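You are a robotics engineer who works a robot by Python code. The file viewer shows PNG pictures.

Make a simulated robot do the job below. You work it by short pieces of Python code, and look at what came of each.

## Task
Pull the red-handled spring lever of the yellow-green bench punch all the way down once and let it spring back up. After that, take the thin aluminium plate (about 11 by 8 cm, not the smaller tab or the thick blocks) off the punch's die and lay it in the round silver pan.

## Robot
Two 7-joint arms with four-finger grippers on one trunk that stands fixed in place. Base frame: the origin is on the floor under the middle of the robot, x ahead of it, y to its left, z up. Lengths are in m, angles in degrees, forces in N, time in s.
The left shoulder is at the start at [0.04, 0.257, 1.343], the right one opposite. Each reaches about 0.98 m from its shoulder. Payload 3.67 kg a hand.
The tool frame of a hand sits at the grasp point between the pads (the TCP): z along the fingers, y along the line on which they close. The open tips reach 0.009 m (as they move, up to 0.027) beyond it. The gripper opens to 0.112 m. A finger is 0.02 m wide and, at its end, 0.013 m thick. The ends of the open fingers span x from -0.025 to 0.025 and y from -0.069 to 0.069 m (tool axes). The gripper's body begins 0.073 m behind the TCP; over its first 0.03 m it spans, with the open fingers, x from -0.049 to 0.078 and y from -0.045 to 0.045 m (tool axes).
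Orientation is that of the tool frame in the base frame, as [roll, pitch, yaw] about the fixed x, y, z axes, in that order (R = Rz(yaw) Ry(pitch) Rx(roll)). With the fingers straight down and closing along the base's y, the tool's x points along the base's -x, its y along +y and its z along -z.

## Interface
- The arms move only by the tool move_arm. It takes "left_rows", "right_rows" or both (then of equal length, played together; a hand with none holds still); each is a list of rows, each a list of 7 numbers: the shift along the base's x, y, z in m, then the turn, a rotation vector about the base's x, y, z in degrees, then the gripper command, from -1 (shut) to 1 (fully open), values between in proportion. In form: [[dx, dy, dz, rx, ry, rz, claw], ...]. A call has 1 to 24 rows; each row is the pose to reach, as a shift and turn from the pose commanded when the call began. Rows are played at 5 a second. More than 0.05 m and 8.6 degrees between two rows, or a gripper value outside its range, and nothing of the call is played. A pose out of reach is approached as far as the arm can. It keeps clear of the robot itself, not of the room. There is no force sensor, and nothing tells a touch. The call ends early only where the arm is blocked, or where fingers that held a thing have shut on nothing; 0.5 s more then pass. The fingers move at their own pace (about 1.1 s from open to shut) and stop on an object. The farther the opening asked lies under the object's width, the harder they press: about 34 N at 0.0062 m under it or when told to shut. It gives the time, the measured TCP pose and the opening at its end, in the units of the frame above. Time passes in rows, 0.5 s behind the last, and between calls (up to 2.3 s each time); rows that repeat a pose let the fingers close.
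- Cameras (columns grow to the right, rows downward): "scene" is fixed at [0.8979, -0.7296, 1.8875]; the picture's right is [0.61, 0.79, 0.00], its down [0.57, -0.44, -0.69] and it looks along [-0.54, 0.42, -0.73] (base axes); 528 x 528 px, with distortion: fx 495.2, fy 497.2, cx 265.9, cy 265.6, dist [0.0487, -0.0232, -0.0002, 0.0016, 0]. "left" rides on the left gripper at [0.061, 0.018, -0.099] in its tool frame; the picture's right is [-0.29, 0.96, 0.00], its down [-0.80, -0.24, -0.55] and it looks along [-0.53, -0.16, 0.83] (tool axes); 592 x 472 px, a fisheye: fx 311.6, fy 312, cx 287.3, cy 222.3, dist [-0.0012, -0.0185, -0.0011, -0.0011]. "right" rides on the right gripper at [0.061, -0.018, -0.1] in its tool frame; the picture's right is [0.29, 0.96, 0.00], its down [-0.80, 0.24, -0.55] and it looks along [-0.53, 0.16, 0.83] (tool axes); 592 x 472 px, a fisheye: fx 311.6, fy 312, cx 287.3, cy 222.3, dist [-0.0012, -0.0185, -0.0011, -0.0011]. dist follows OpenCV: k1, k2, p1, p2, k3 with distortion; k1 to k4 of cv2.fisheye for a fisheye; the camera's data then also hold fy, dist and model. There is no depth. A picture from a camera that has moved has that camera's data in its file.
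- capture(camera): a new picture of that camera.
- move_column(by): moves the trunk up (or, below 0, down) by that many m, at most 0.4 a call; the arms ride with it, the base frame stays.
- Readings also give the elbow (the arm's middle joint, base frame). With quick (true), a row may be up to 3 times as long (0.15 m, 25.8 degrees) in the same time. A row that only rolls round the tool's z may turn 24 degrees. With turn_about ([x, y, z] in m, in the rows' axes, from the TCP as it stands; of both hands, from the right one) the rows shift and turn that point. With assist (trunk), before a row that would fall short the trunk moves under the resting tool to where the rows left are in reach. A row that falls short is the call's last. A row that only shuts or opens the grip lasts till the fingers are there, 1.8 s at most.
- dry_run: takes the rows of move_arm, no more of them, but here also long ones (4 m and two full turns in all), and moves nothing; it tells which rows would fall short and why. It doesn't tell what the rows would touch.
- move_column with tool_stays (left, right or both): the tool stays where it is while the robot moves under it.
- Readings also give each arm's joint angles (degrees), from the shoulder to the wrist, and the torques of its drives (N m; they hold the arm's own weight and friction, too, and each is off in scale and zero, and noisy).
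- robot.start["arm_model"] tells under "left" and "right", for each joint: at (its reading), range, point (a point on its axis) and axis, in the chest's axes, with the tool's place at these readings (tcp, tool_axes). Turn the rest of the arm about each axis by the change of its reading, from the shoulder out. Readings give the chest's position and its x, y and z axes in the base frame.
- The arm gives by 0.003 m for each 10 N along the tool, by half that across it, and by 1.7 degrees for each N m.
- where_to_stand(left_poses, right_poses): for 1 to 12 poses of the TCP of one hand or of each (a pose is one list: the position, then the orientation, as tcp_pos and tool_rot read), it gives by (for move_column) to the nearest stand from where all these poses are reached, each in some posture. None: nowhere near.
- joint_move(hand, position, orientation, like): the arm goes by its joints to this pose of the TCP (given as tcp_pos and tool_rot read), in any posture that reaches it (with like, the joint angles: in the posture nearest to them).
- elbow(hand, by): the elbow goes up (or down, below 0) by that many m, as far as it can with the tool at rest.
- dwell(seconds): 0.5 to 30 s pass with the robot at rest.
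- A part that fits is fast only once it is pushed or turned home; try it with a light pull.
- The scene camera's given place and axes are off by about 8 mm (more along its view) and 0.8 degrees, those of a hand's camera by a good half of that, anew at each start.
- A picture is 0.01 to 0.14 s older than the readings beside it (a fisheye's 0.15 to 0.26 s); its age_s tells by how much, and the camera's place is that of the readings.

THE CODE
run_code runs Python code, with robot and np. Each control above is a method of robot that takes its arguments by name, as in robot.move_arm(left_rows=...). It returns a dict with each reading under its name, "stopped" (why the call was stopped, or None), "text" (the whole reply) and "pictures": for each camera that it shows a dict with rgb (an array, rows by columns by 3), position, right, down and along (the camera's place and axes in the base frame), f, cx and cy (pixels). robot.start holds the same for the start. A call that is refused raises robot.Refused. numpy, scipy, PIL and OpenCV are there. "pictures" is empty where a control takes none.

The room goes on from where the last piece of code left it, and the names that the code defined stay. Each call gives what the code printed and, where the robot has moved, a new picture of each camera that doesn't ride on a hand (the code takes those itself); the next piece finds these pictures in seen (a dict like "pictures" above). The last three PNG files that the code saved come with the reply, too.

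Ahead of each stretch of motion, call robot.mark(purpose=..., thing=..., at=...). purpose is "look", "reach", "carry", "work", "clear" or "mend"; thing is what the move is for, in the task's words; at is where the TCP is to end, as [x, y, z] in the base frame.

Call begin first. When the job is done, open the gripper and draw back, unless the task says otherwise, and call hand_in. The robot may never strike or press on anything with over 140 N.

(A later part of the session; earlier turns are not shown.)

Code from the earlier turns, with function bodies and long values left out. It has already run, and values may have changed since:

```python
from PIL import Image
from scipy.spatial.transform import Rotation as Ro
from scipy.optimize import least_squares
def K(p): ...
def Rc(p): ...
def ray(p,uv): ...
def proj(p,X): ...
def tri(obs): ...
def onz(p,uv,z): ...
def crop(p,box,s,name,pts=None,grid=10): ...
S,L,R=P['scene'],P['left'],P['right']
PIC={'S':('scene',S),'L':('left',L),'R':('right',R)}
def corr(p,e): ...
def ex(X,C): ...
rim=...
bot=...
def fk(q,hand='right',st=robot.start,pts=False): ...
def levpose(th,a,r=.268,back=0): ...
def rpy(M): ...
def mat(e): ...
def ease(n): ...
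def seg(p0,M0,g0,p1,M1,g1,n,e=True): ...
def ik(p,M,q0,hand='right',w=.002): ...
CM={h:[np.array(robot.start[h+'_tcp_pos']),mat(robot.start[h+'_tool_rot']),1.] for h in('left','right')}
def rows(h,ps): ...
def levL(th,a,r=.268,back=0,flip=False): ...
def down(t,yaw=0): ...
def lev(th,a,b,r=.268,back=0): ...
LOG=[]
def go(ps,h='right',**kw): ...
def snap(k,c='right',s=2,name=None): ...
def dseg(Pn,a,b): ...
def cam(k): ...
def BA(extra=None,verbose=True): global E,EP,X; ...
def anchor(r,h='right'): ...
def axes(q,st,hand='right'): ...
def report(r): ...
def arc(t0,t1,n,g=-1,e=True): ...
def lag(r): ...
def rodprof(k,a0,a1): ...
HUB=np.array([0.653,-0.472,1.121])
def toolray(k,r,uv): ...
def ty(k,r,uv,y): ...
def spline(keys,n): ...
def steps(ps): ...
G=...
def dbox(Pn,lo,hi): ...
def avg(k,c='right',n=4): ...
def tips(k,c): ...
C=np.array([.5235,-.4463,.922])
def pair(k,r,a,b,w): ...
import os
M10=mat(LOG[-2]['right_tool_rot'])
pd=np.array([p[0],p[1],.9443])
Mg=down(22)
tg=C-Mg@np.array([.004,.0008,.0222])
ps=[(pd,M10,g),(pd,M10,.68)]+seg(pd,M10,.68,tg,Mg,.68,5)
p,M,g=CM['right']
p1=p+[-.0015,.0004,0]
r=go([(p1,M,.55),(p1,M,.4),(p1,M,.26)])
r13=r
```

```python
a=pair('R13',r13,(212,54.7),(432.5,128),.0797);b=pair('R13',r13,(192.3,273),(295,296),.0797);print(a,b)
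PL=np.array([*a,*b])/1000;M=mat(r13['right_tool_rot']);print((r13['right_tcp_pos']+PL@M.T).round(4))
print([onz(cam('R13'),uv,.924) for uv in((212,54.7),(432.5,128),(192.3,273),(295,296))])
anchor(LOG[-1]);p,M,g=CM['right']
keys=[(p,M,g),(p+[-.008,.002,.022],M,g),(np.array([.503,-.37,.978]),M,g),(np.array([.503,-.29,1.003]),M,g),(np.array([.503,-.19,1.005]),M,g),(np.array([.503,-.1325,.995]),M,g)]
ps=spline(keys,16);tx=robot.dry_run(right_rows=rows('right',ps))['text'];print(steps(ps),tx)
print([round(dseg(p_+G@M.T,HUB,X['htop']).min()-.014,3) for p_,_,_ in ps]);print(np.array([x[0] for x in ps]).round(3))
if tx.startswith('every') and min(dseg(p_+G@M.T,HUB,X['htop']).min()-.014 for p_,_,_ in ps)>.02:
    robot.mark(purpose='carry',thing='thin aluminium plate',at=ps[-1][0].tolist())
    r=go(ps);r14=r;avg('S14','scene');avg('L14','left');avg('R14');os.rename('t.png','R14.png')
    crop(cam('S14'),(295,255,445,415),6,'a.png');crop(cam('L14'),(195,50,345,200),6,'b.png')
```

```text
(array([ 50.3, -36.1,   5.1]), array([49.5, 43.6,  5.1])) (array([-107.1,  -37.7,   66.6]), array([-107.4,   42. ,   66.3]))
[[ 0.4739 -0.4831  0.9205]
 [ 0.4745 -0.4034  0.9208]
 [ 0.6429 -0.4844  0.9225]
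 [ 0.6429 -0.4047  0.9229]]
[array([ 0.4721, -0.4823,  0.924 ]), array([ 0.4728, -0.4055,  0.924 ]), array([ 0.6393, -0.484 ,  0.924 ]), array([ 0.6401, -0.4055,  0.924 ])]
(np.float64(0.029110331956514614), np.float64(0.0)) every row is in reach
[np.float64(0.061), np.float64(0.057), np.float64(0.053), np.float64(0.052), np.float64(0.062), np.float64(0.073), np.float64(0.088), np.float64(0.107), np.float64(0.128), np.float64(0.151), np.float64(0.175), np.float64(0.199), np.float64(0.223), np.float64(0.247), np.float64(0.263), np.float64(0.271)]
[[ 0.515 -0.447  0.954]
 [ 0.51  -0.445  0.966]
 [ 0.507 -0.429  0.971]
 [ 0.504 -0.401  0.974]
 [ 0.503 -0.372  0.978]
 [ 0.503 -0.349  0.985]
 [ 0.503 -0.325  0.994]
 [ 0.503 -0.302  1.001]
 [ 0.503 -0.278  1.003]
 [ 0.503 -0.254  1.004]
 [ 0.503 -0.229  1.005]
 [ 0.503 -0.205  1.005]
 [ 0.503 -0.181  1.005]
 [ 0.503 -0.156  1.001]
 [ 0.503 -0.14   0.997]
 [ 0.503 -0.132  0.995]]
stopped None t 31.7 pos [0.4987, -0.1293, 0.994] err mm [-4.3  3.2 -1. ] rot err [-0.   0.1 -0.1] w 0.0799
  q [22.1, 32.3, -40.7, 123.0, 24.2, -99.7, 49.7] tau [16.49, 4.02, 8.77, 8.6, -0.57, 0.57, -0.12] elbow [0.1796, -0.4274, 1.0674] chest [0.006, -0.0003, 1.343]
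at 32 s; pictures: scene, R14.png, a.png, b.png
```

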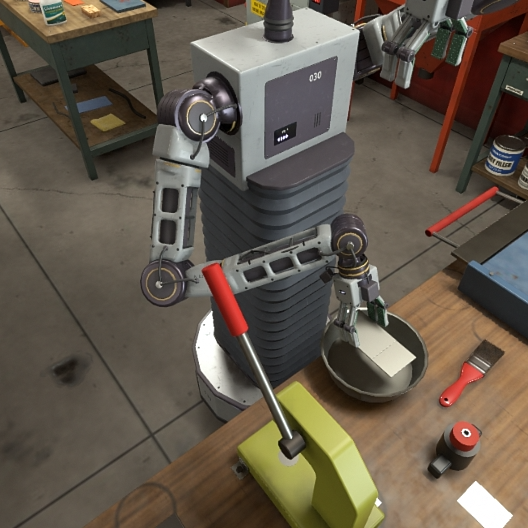

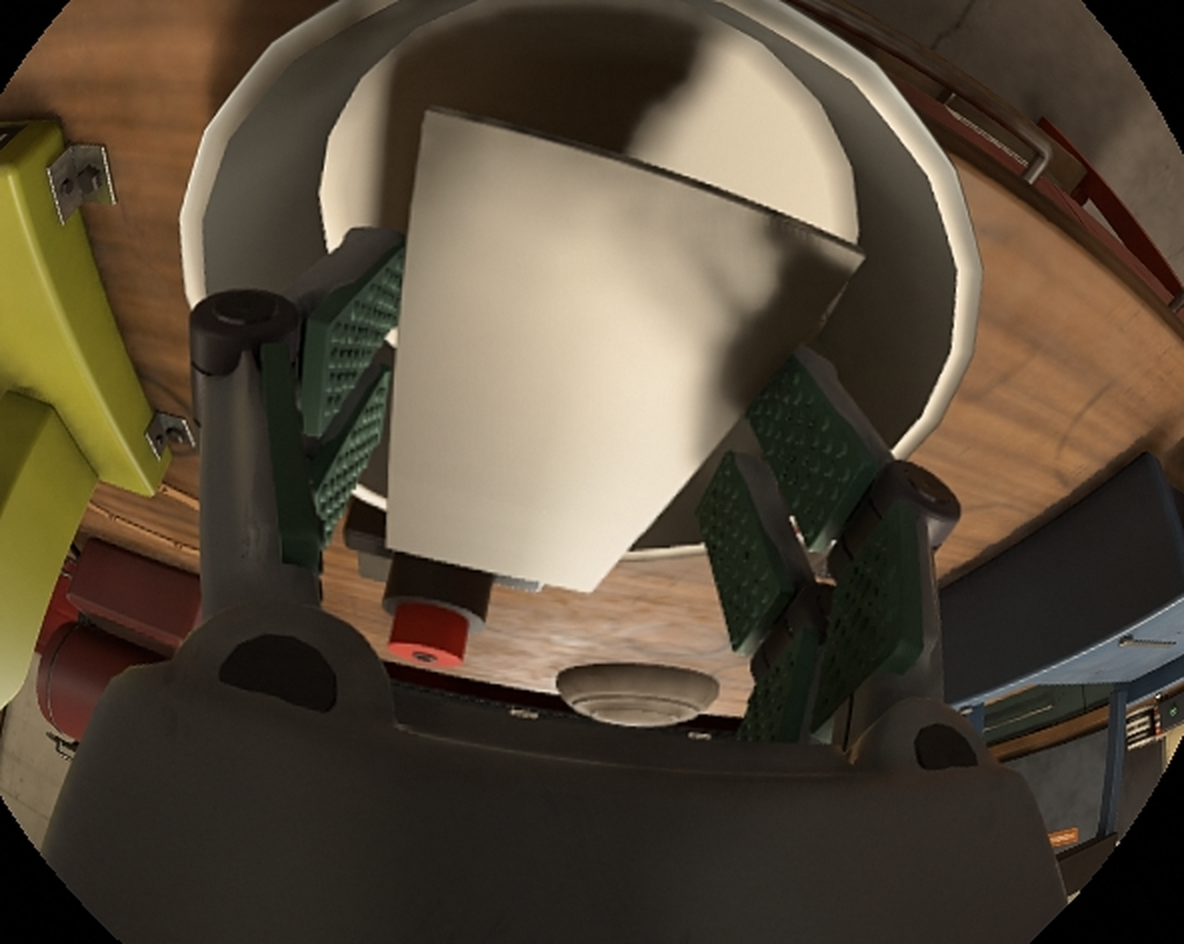

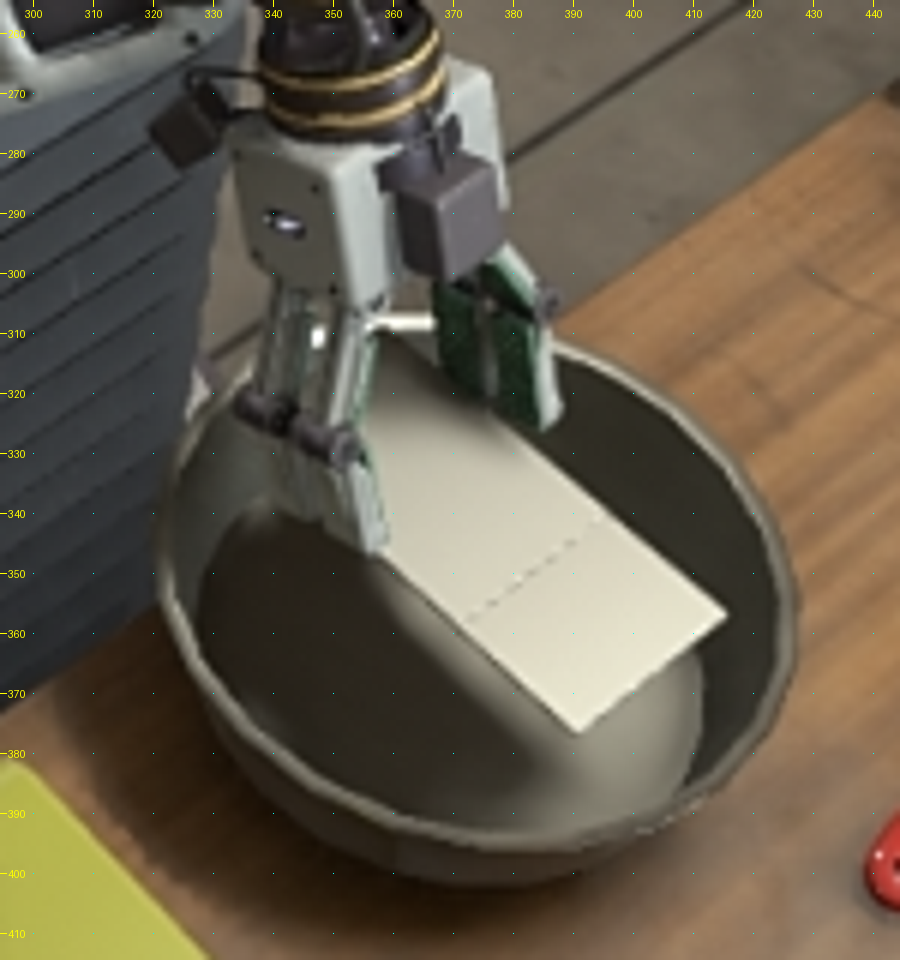

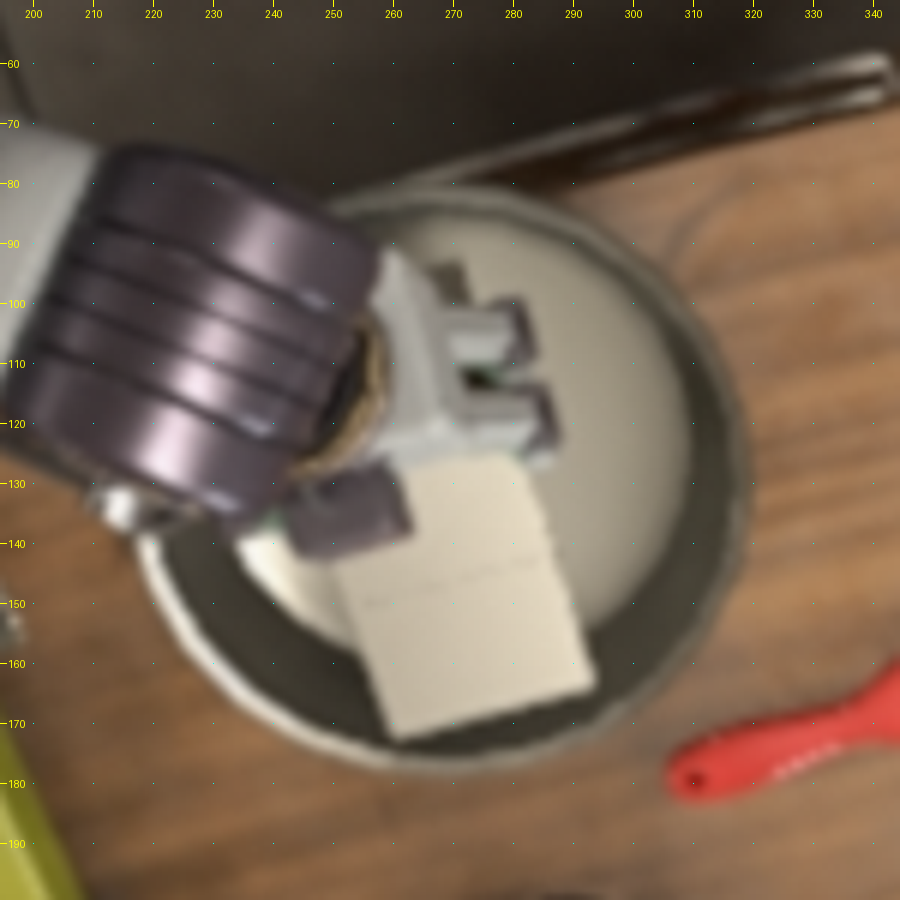

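```python
h=lambda L_:[((x+.5)/2-.5,(y+.5)/2-.5) for x,y in L_]
rim2=dict(rim,R14=h([(279,49),(212,133),(191,222),(196,295),(870,72),(940,172),(968,270),(960,358),(928,422),(700,551),(640,555),(372,498),(785,14),(243,90),(906,120),(955,220)]))
bot2=dict(bot,R14=h([(415,28),(362,77),(329,137),(319,192),(326,245),(765,45),(822,105),(851,168),(858,235)]))
def circ(D,rfix=None):
    def f(x): return [np.hypot(*((lambda o,d:(o+d*(x[2]-o[2])/d[2]))(*ray(cam(k),uv))[:2]-x[:2]))-(rfix or x[3]) for k in D for uv in D[k]]
    o=least_squares(f,[.56,-.15,.9,.1]);return o.x.round(4),round(np.std(o.fun),4)
for nm,D,D2 in(('rim',rim,rim2),('bot',bot,bot2)):
    a=circ(D2);print(nm,circ(D),a,circ({'R14':D2['R14']},a[0][3]))
M=mat(r14['right_tool_rot']);W=r14['right_tcp_pos']+PL@M.T;print(W.round(4),W.mean(0))
print(tri([(cam('S14'),(390.8,376.8)),(cam('L14'),(260.3,173.2)),(cam('R14'),(192.5,273))]),tri([(cam('S14'),(416,356.8)),(cam('L14'),(294.2,163.7)),(cam('R14'),(295,296))]))
print(proj(cam('R14'),[X['valve'],X['bolt2']])*2+.5)
```

```text
rim (array([ 0.5444, -0.1315,  0.9482,  0.1152]), np.float64(0.001)) (array([ 0.5438, -0.1289,  0.9459,  0.1159]), np.float64(0.0024)) (array([ 0.5424, -0.1249,  0.9459,  0.1   ]), np.float64(0.0006))
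bot (array([ 0.544 , -0.1318,  0.892 ,  0.0971]), np.float64(0.0014)) (array([ 0.5439, -0.1281,  0.8861,  0.098 ]), np.float64(0.0028)) (array([ 0.543 , -0.1246,  0.8856,  0.1   ]), np.float64(0.0002))
[[ 0.4539 -0.1654  0.9705]
 [ 0.4547 -0.0857  0.9708]
 [ 0.6229 -0.167   0.9722]
 [ 0.6231 -0.0873  0.9725]] [ 0.53864934 -0.12635     0.97150208]
(array([ 0.6249, -0.1708,  0.9739]), [0.0002, 0.0027, 0.0026]) (array([ 0.6247, -0.0905,  0.9738]), [0.0007, 0.0017, 0.002])
[[414.40759005 660.28773951]
 [ 74.76752604 185.57652217]]
at 32 s; pictures: none, as the robot has not moved
```

```python
anchor(LOG[-1]);p,M,g=CM['right'];p1=p+[.0037,.0014,-.069]
ps=seg(p,M,g,p1,M,g,7);print(robot.dry_run(right_rows=rows('right',ps))['text'])
robot.mark(purpose='carry',thing='thin aluminium plate',at=p1.tolist())
r=go(ps);r15=r;avg('S15','scene');avg('L15','left');avg('R15');os.rename('t.png','R15.png')
crop(cam('S15'),(295,265,445,415),6,'a.png');crop(cam('L15'),(195,50,345,200),6,'b.png')
```

```text
every row is in reach
stopped None t 33.4 pos [0.5044, -0.1314, 0.9274] err mm [ 2.  -3.5  2.4] rot err [0. 0. 0.] w 0.0799
  q [18.1, 32.6, -43.2, 117.1, 20.0, -90.6, 49.3] tau [16.16, 3.66, 8.15, 10.28, -0.68, 0.57, -0.06] elbow [0.1557, -0.4245, 1.0603] chest [0.006, -0.0005, 1.343]
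at 33 s; pictures: scene, R15.png, a.png, b.png
```

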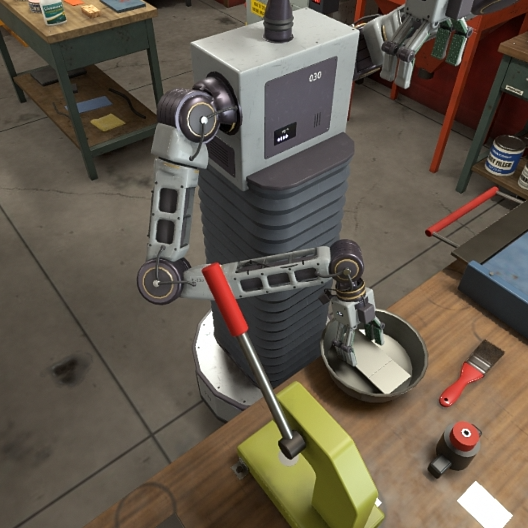

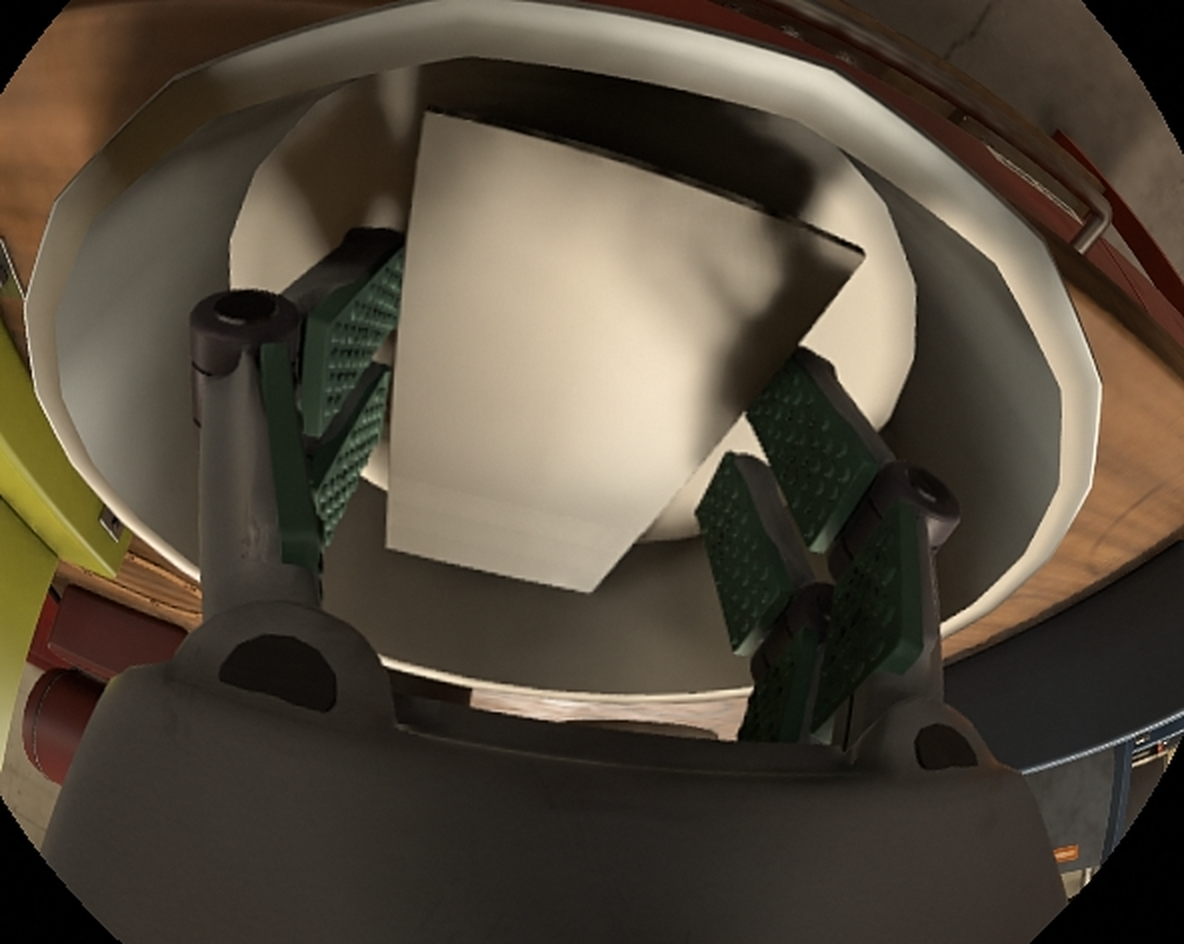

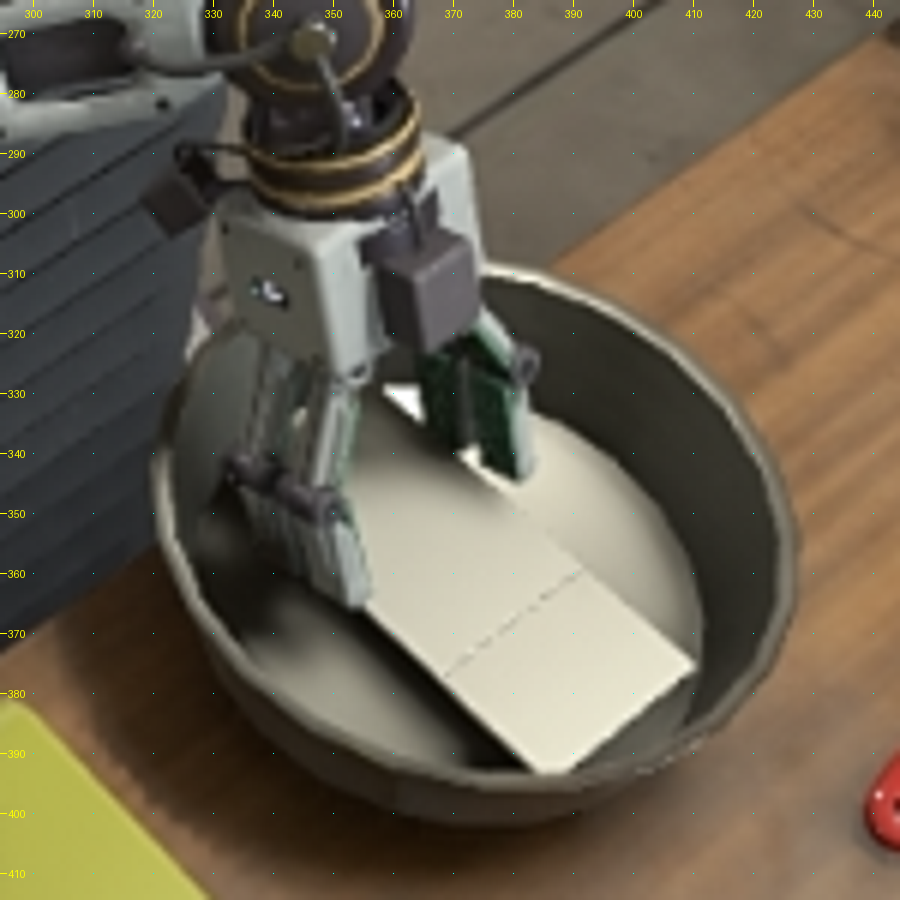

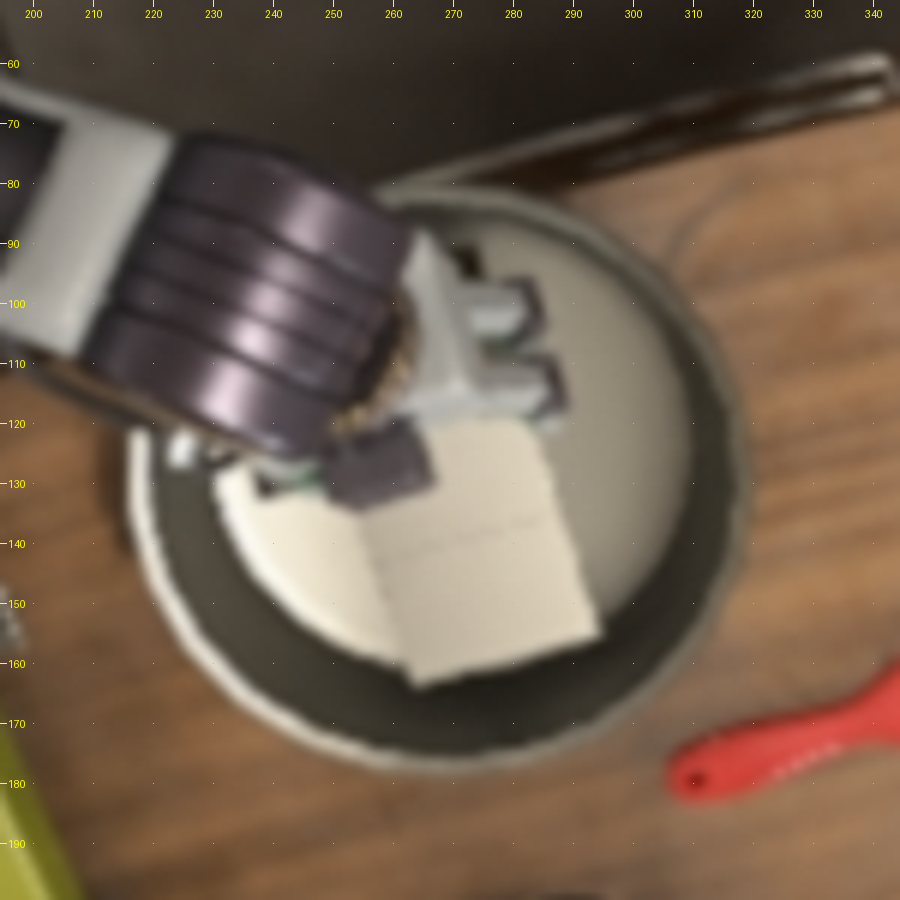

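```python
b15=h([(318,101),(258,168),(230,245),(232,285),(850,160),(888,208),(916,287),(913,360),(890,420),(645,541),(690,538),(364,478),(385,490)])
for rf in(.097,.098): print(circ({'R15':b15},rf),circ({'R14':bot2['R14']},rf))
print(circ({'R15':b15,'R14':bot2['R14']}))
M=mat(r15['right_tool_rot']);W=r15['right_tcp_pos']+PL@M.T;print(W.round(4),W.mean(0))
print(tri([(cam('S15'),(410.8,375.3)),(cam('L15'),(295,155.3))]))
```

```text
(array([ 0.5422, -0.1273,  0.8854,  0.1   ]), np.float64(0.0006)) (array([ 0.5416, -0.1248,  0.8875,  0.1   ]), np.float64(0.0002))
(array([ 0.5435, -0.1271,  0.8842,  0.1   ]), np.float64(0.0006)) (array([ 0.543 , -0.1246,  0.8856,  0.1   ]), np.float64(0.0002))
(array([ 0.5418, -0.1264,  0.8855,  0.0969]), np.float64(0.001))
[[ 0.4596 -0.1675  0.9039]
 [ 0.4604 -0.0878  0.9042]
 [ 0.6286 -0.1691  0.9056]
 [ 0.6288 -0.0894  0.9059]] [ 0.54434934 -0.12845     0.90490208]
(array([ 0.6302, -0.0916,  0.9069]), [0.0003, 0.0003])
at 33 s; pictures: none, as the robot has not moved
```

```python
anchor(LOG[-1]);p,M,g=CM['right'];p1=p+[-.001,.0012,-.013];M1=Ro.from_euler('y',2.3,degrees=True).as_matrix()@M
robot.mark(purpose='carry',thing='thin aluminium plate',at=p1.tolist())
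r=go(seg(p,M,g,p1,M1,g,4));snap('R16')
if not r['stopped']:
    robot.mark(purpose='clear',thing='thin aluminium plate',at=p1.tolist())
    r=go([(p1,M1,.72)]);snap('R17')
```

```text
stopped None t 34.7 pos [0.5066, -0.1299, 0.9141] err mm [ 3.2  0.3 -0.3] rot err [-0.19 -0.6   0.13] w 0.0799
  q [18.4, 31.6, -43.6, 114.8, 20.6, -90.4, 48.7] tau [16.03, 4.19, 7.8, 9.41, -0.34, 0.28, -0.22] elbow [0.1574, -0.4225, 1.0536] chest [0.0057, -0.0003, 1.343]
stopped None t 35.2 pos [0.5065, -0.1297, 0.9121] err mm [ 3.1  0.5 -2.3] rot err [-0.28  0.1   0.1 ] w 0.0964
  q [18.6, 31.4, -43.5, 114.4, 21.2, -90.9, 48.4] tau [15.99, 3.26, 7.33, 9.41, -0.34, 0.24, -0.11] elbow [0.1603, -0.419, 1.0551] chest [0.006, -0.0003, 1.343]
at 35 s; pictures: scene, R16.png, R17.png
```

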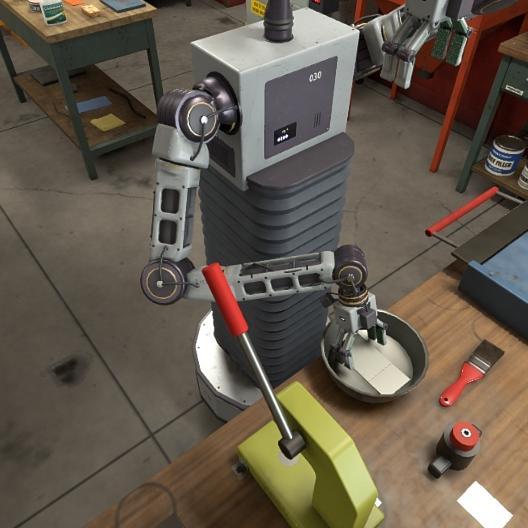

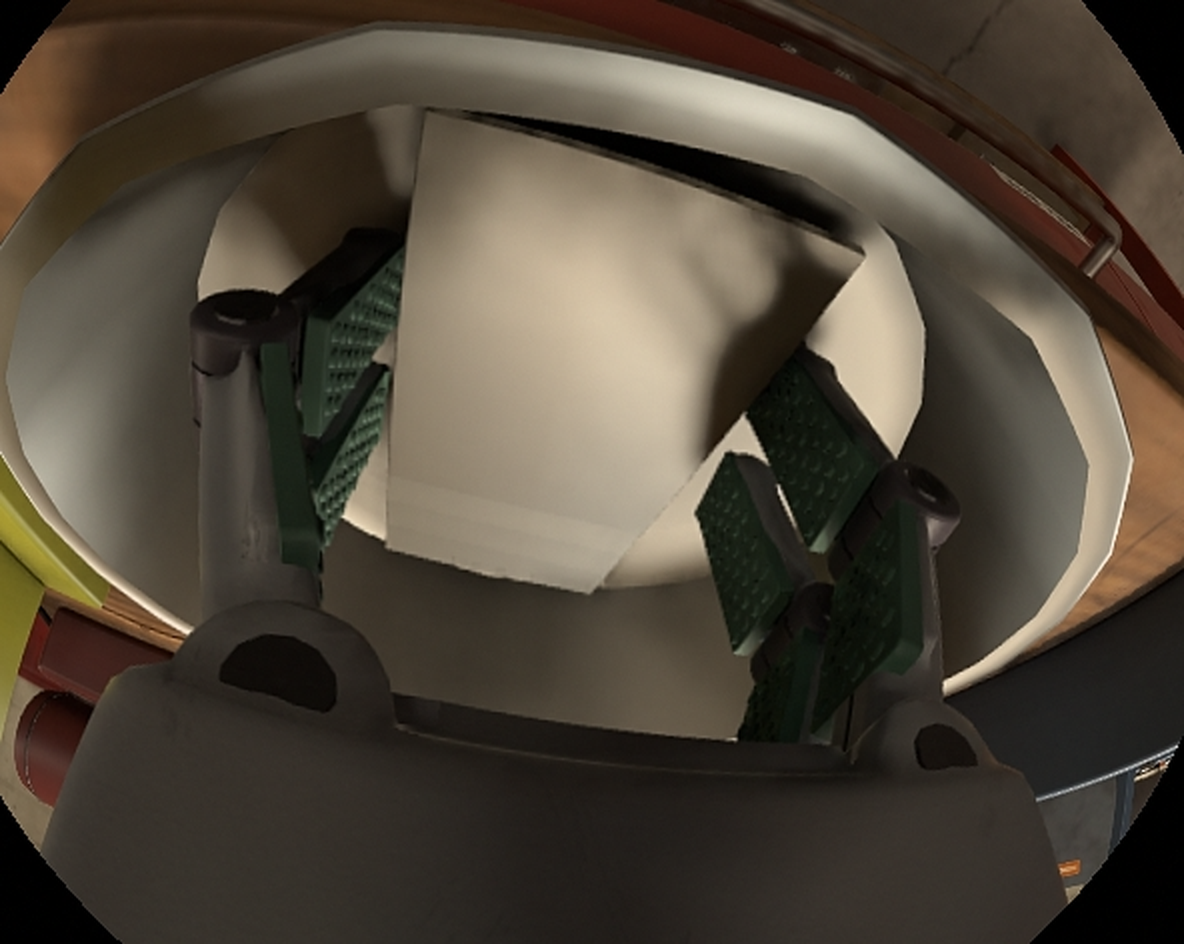

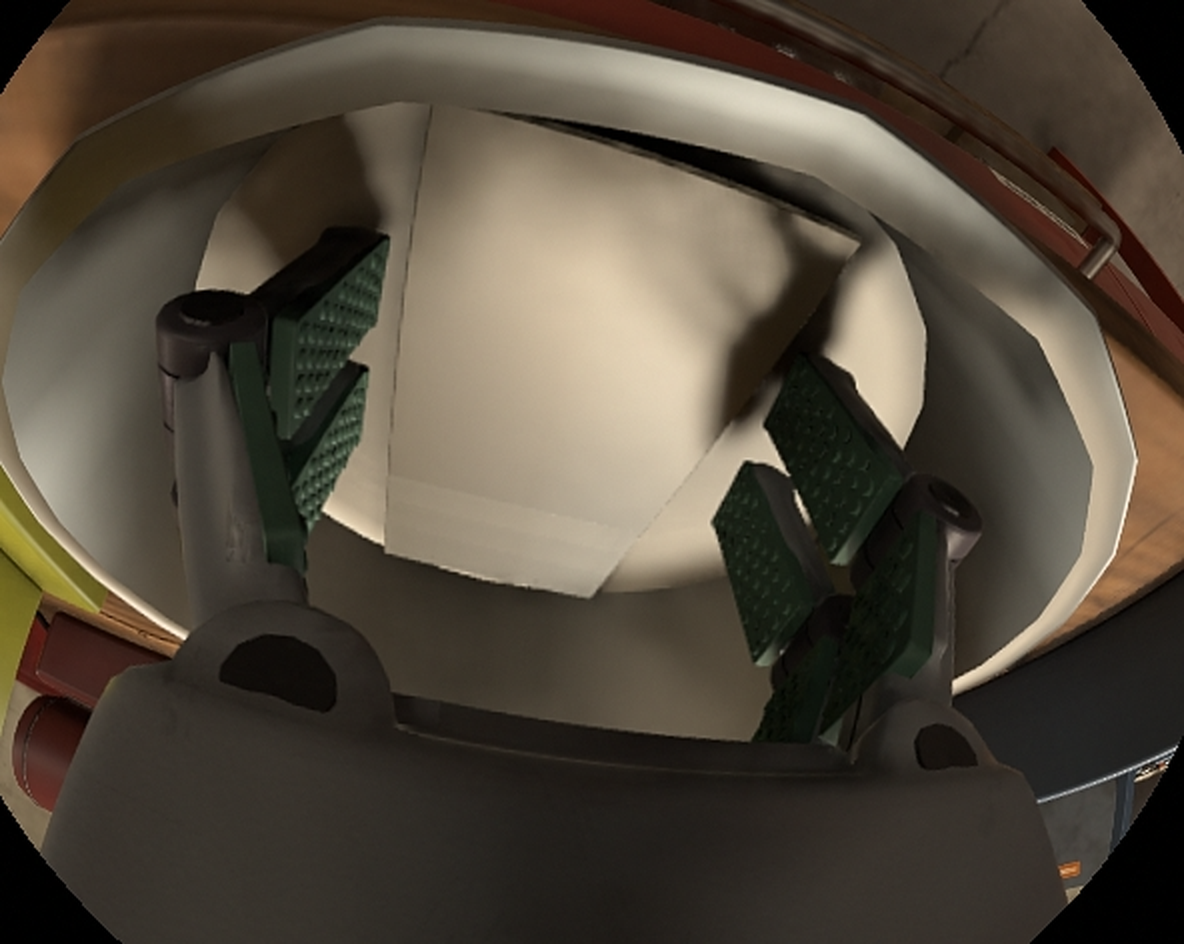

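```python
anchor(LOG[-1]);p,M,g=CM['right']
keys=[(p,M,g),(p+[-.003,0,.07],M,.85),(p+[-.04,0,.155],down(27),1.)]
ps=spline(keys,8);tx=robot.dry_run(right_rows=rows('right',ps))['text'];print(tx,steps(ps))
assert tx.startswith('every')
robot.mark(purpose='clear',thing='thin aluminium plate',at=ps[-1][0].tolist())
r=go(ps);avg('S18','scene');avg('L18','left');avg('R18');os.rename('t.png','R18.png')
crop(cam('S18'),(295,275,445,425),6,'a.png')
d=np.abs(PIC['S18'][1]['rgb'].astype(int)-S['rgb']).astype(np.uint8);Image.fromarray(d).resize((1056,1056)).save('b.png')
```

```text
every row is in reach (np.float64(0.027700336705076534), np.float64(2.612350556581837))
stopped None t 37.2 pos [0.4656, -0.1306, 1.0675] err mm [-0.9 -0.9  0.4] rot err [ 0.44 -0.2  -0.17] w 0.1098
  q [23.1, 33.4, -39.0, 134.8, 23.5, -107.2, 53.2] tau [15.29, 3.91, 7.11, 7.19, -0.47, 0.41, -0.12] elbow [0.183, -0.4358, 1.0735] chest [0.0057, -0.0004, 1.3427]
at 37 s; pictures: scene, R18.png, a.png, b.png
```

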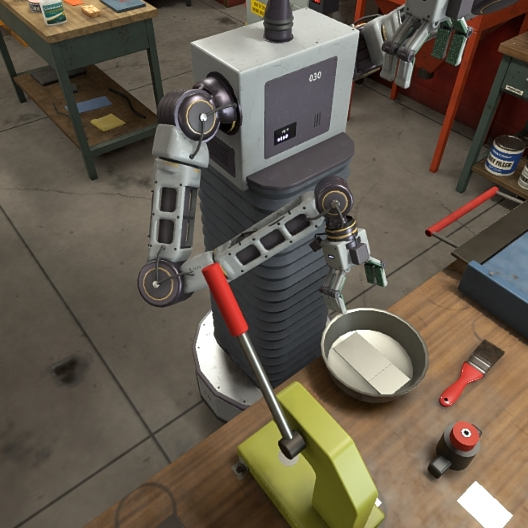

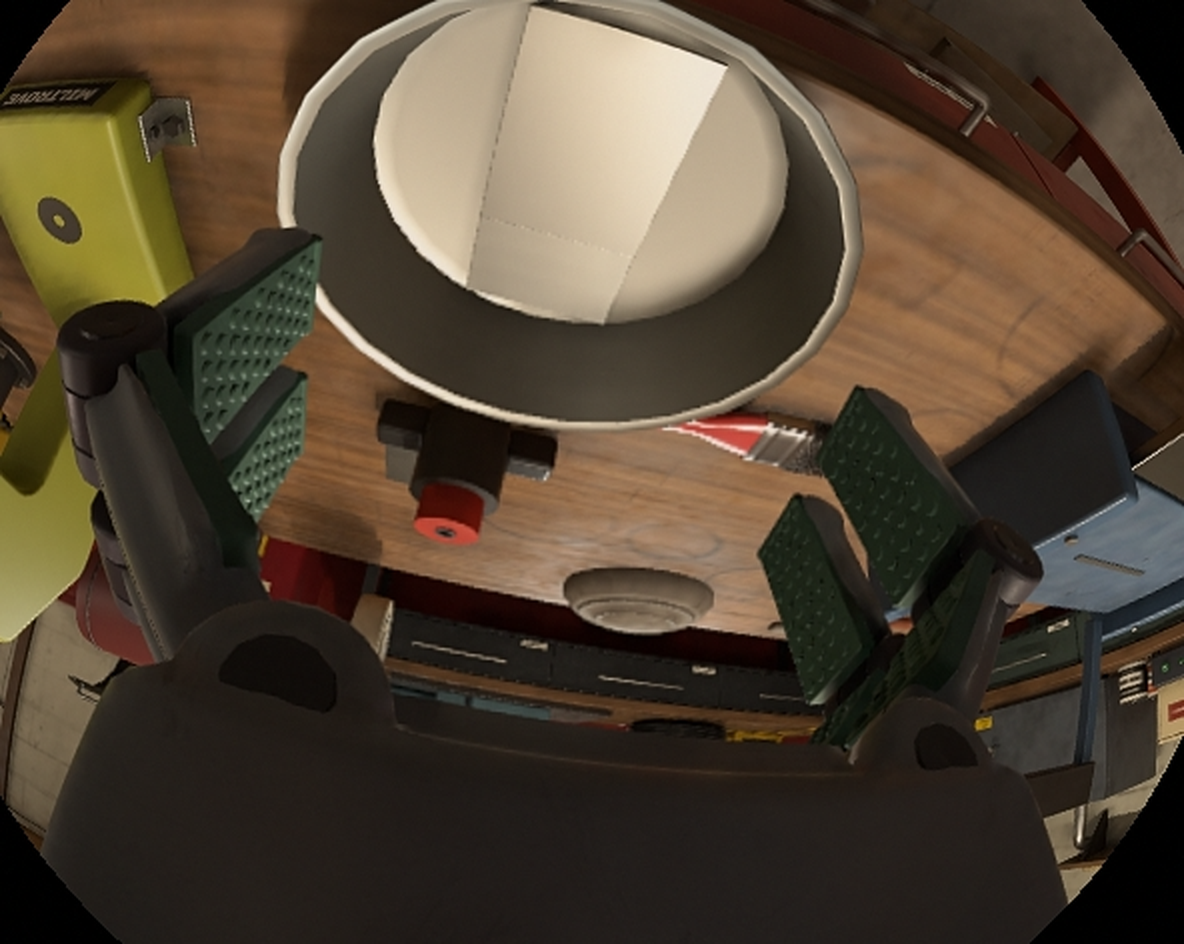

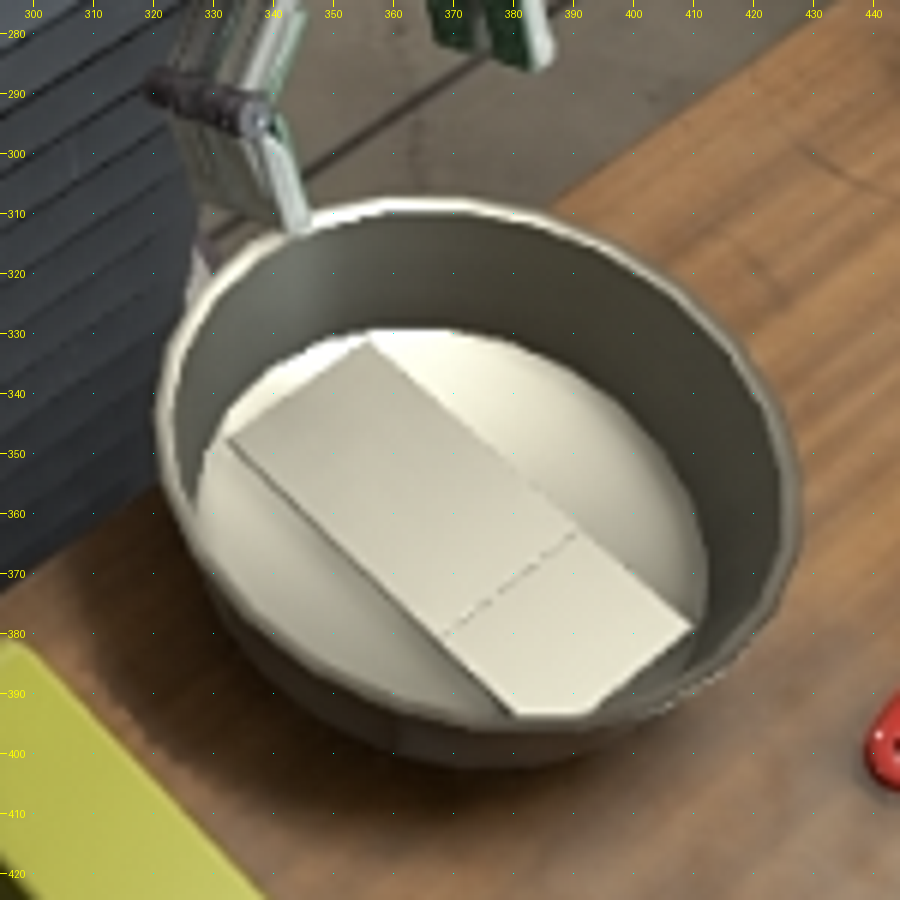

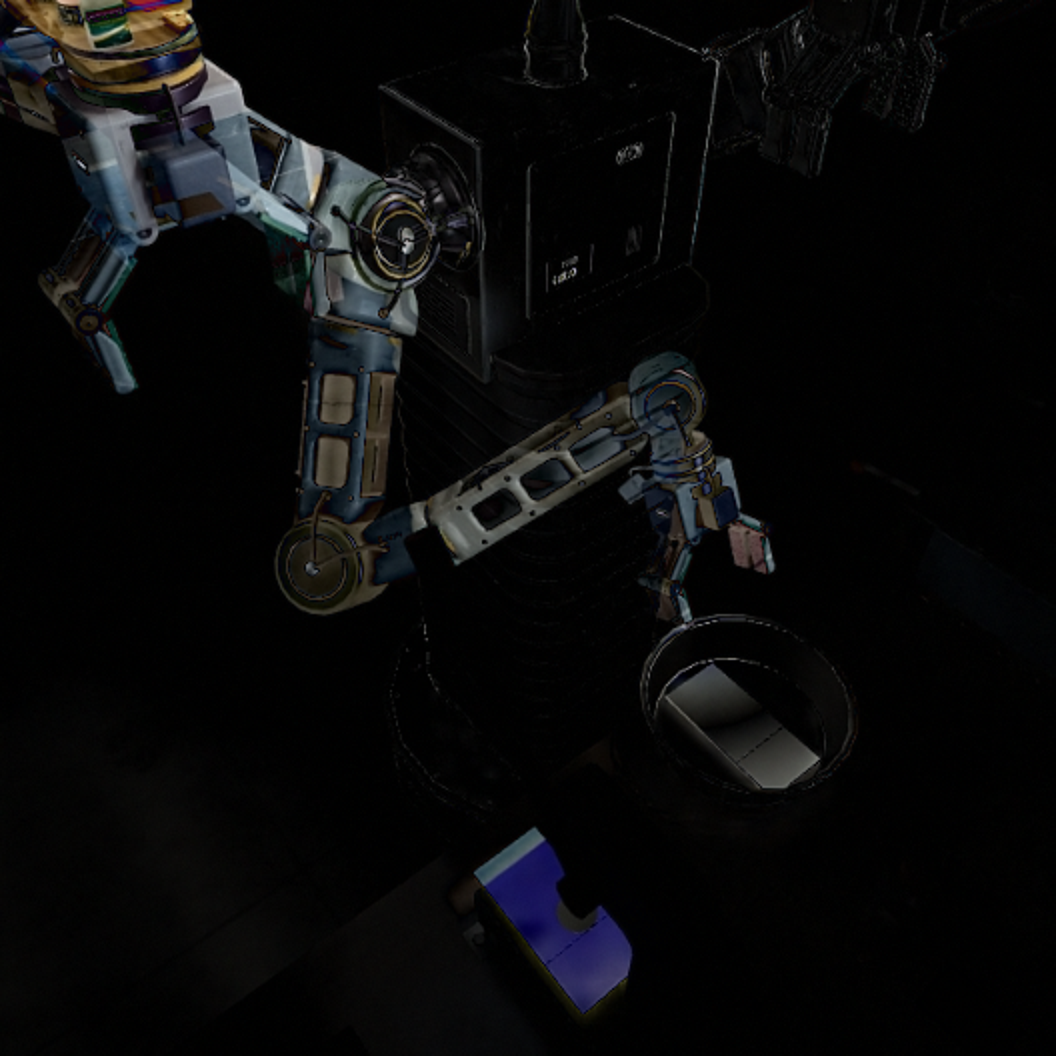

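Request:
hand_in()

```text
Handed in.
```

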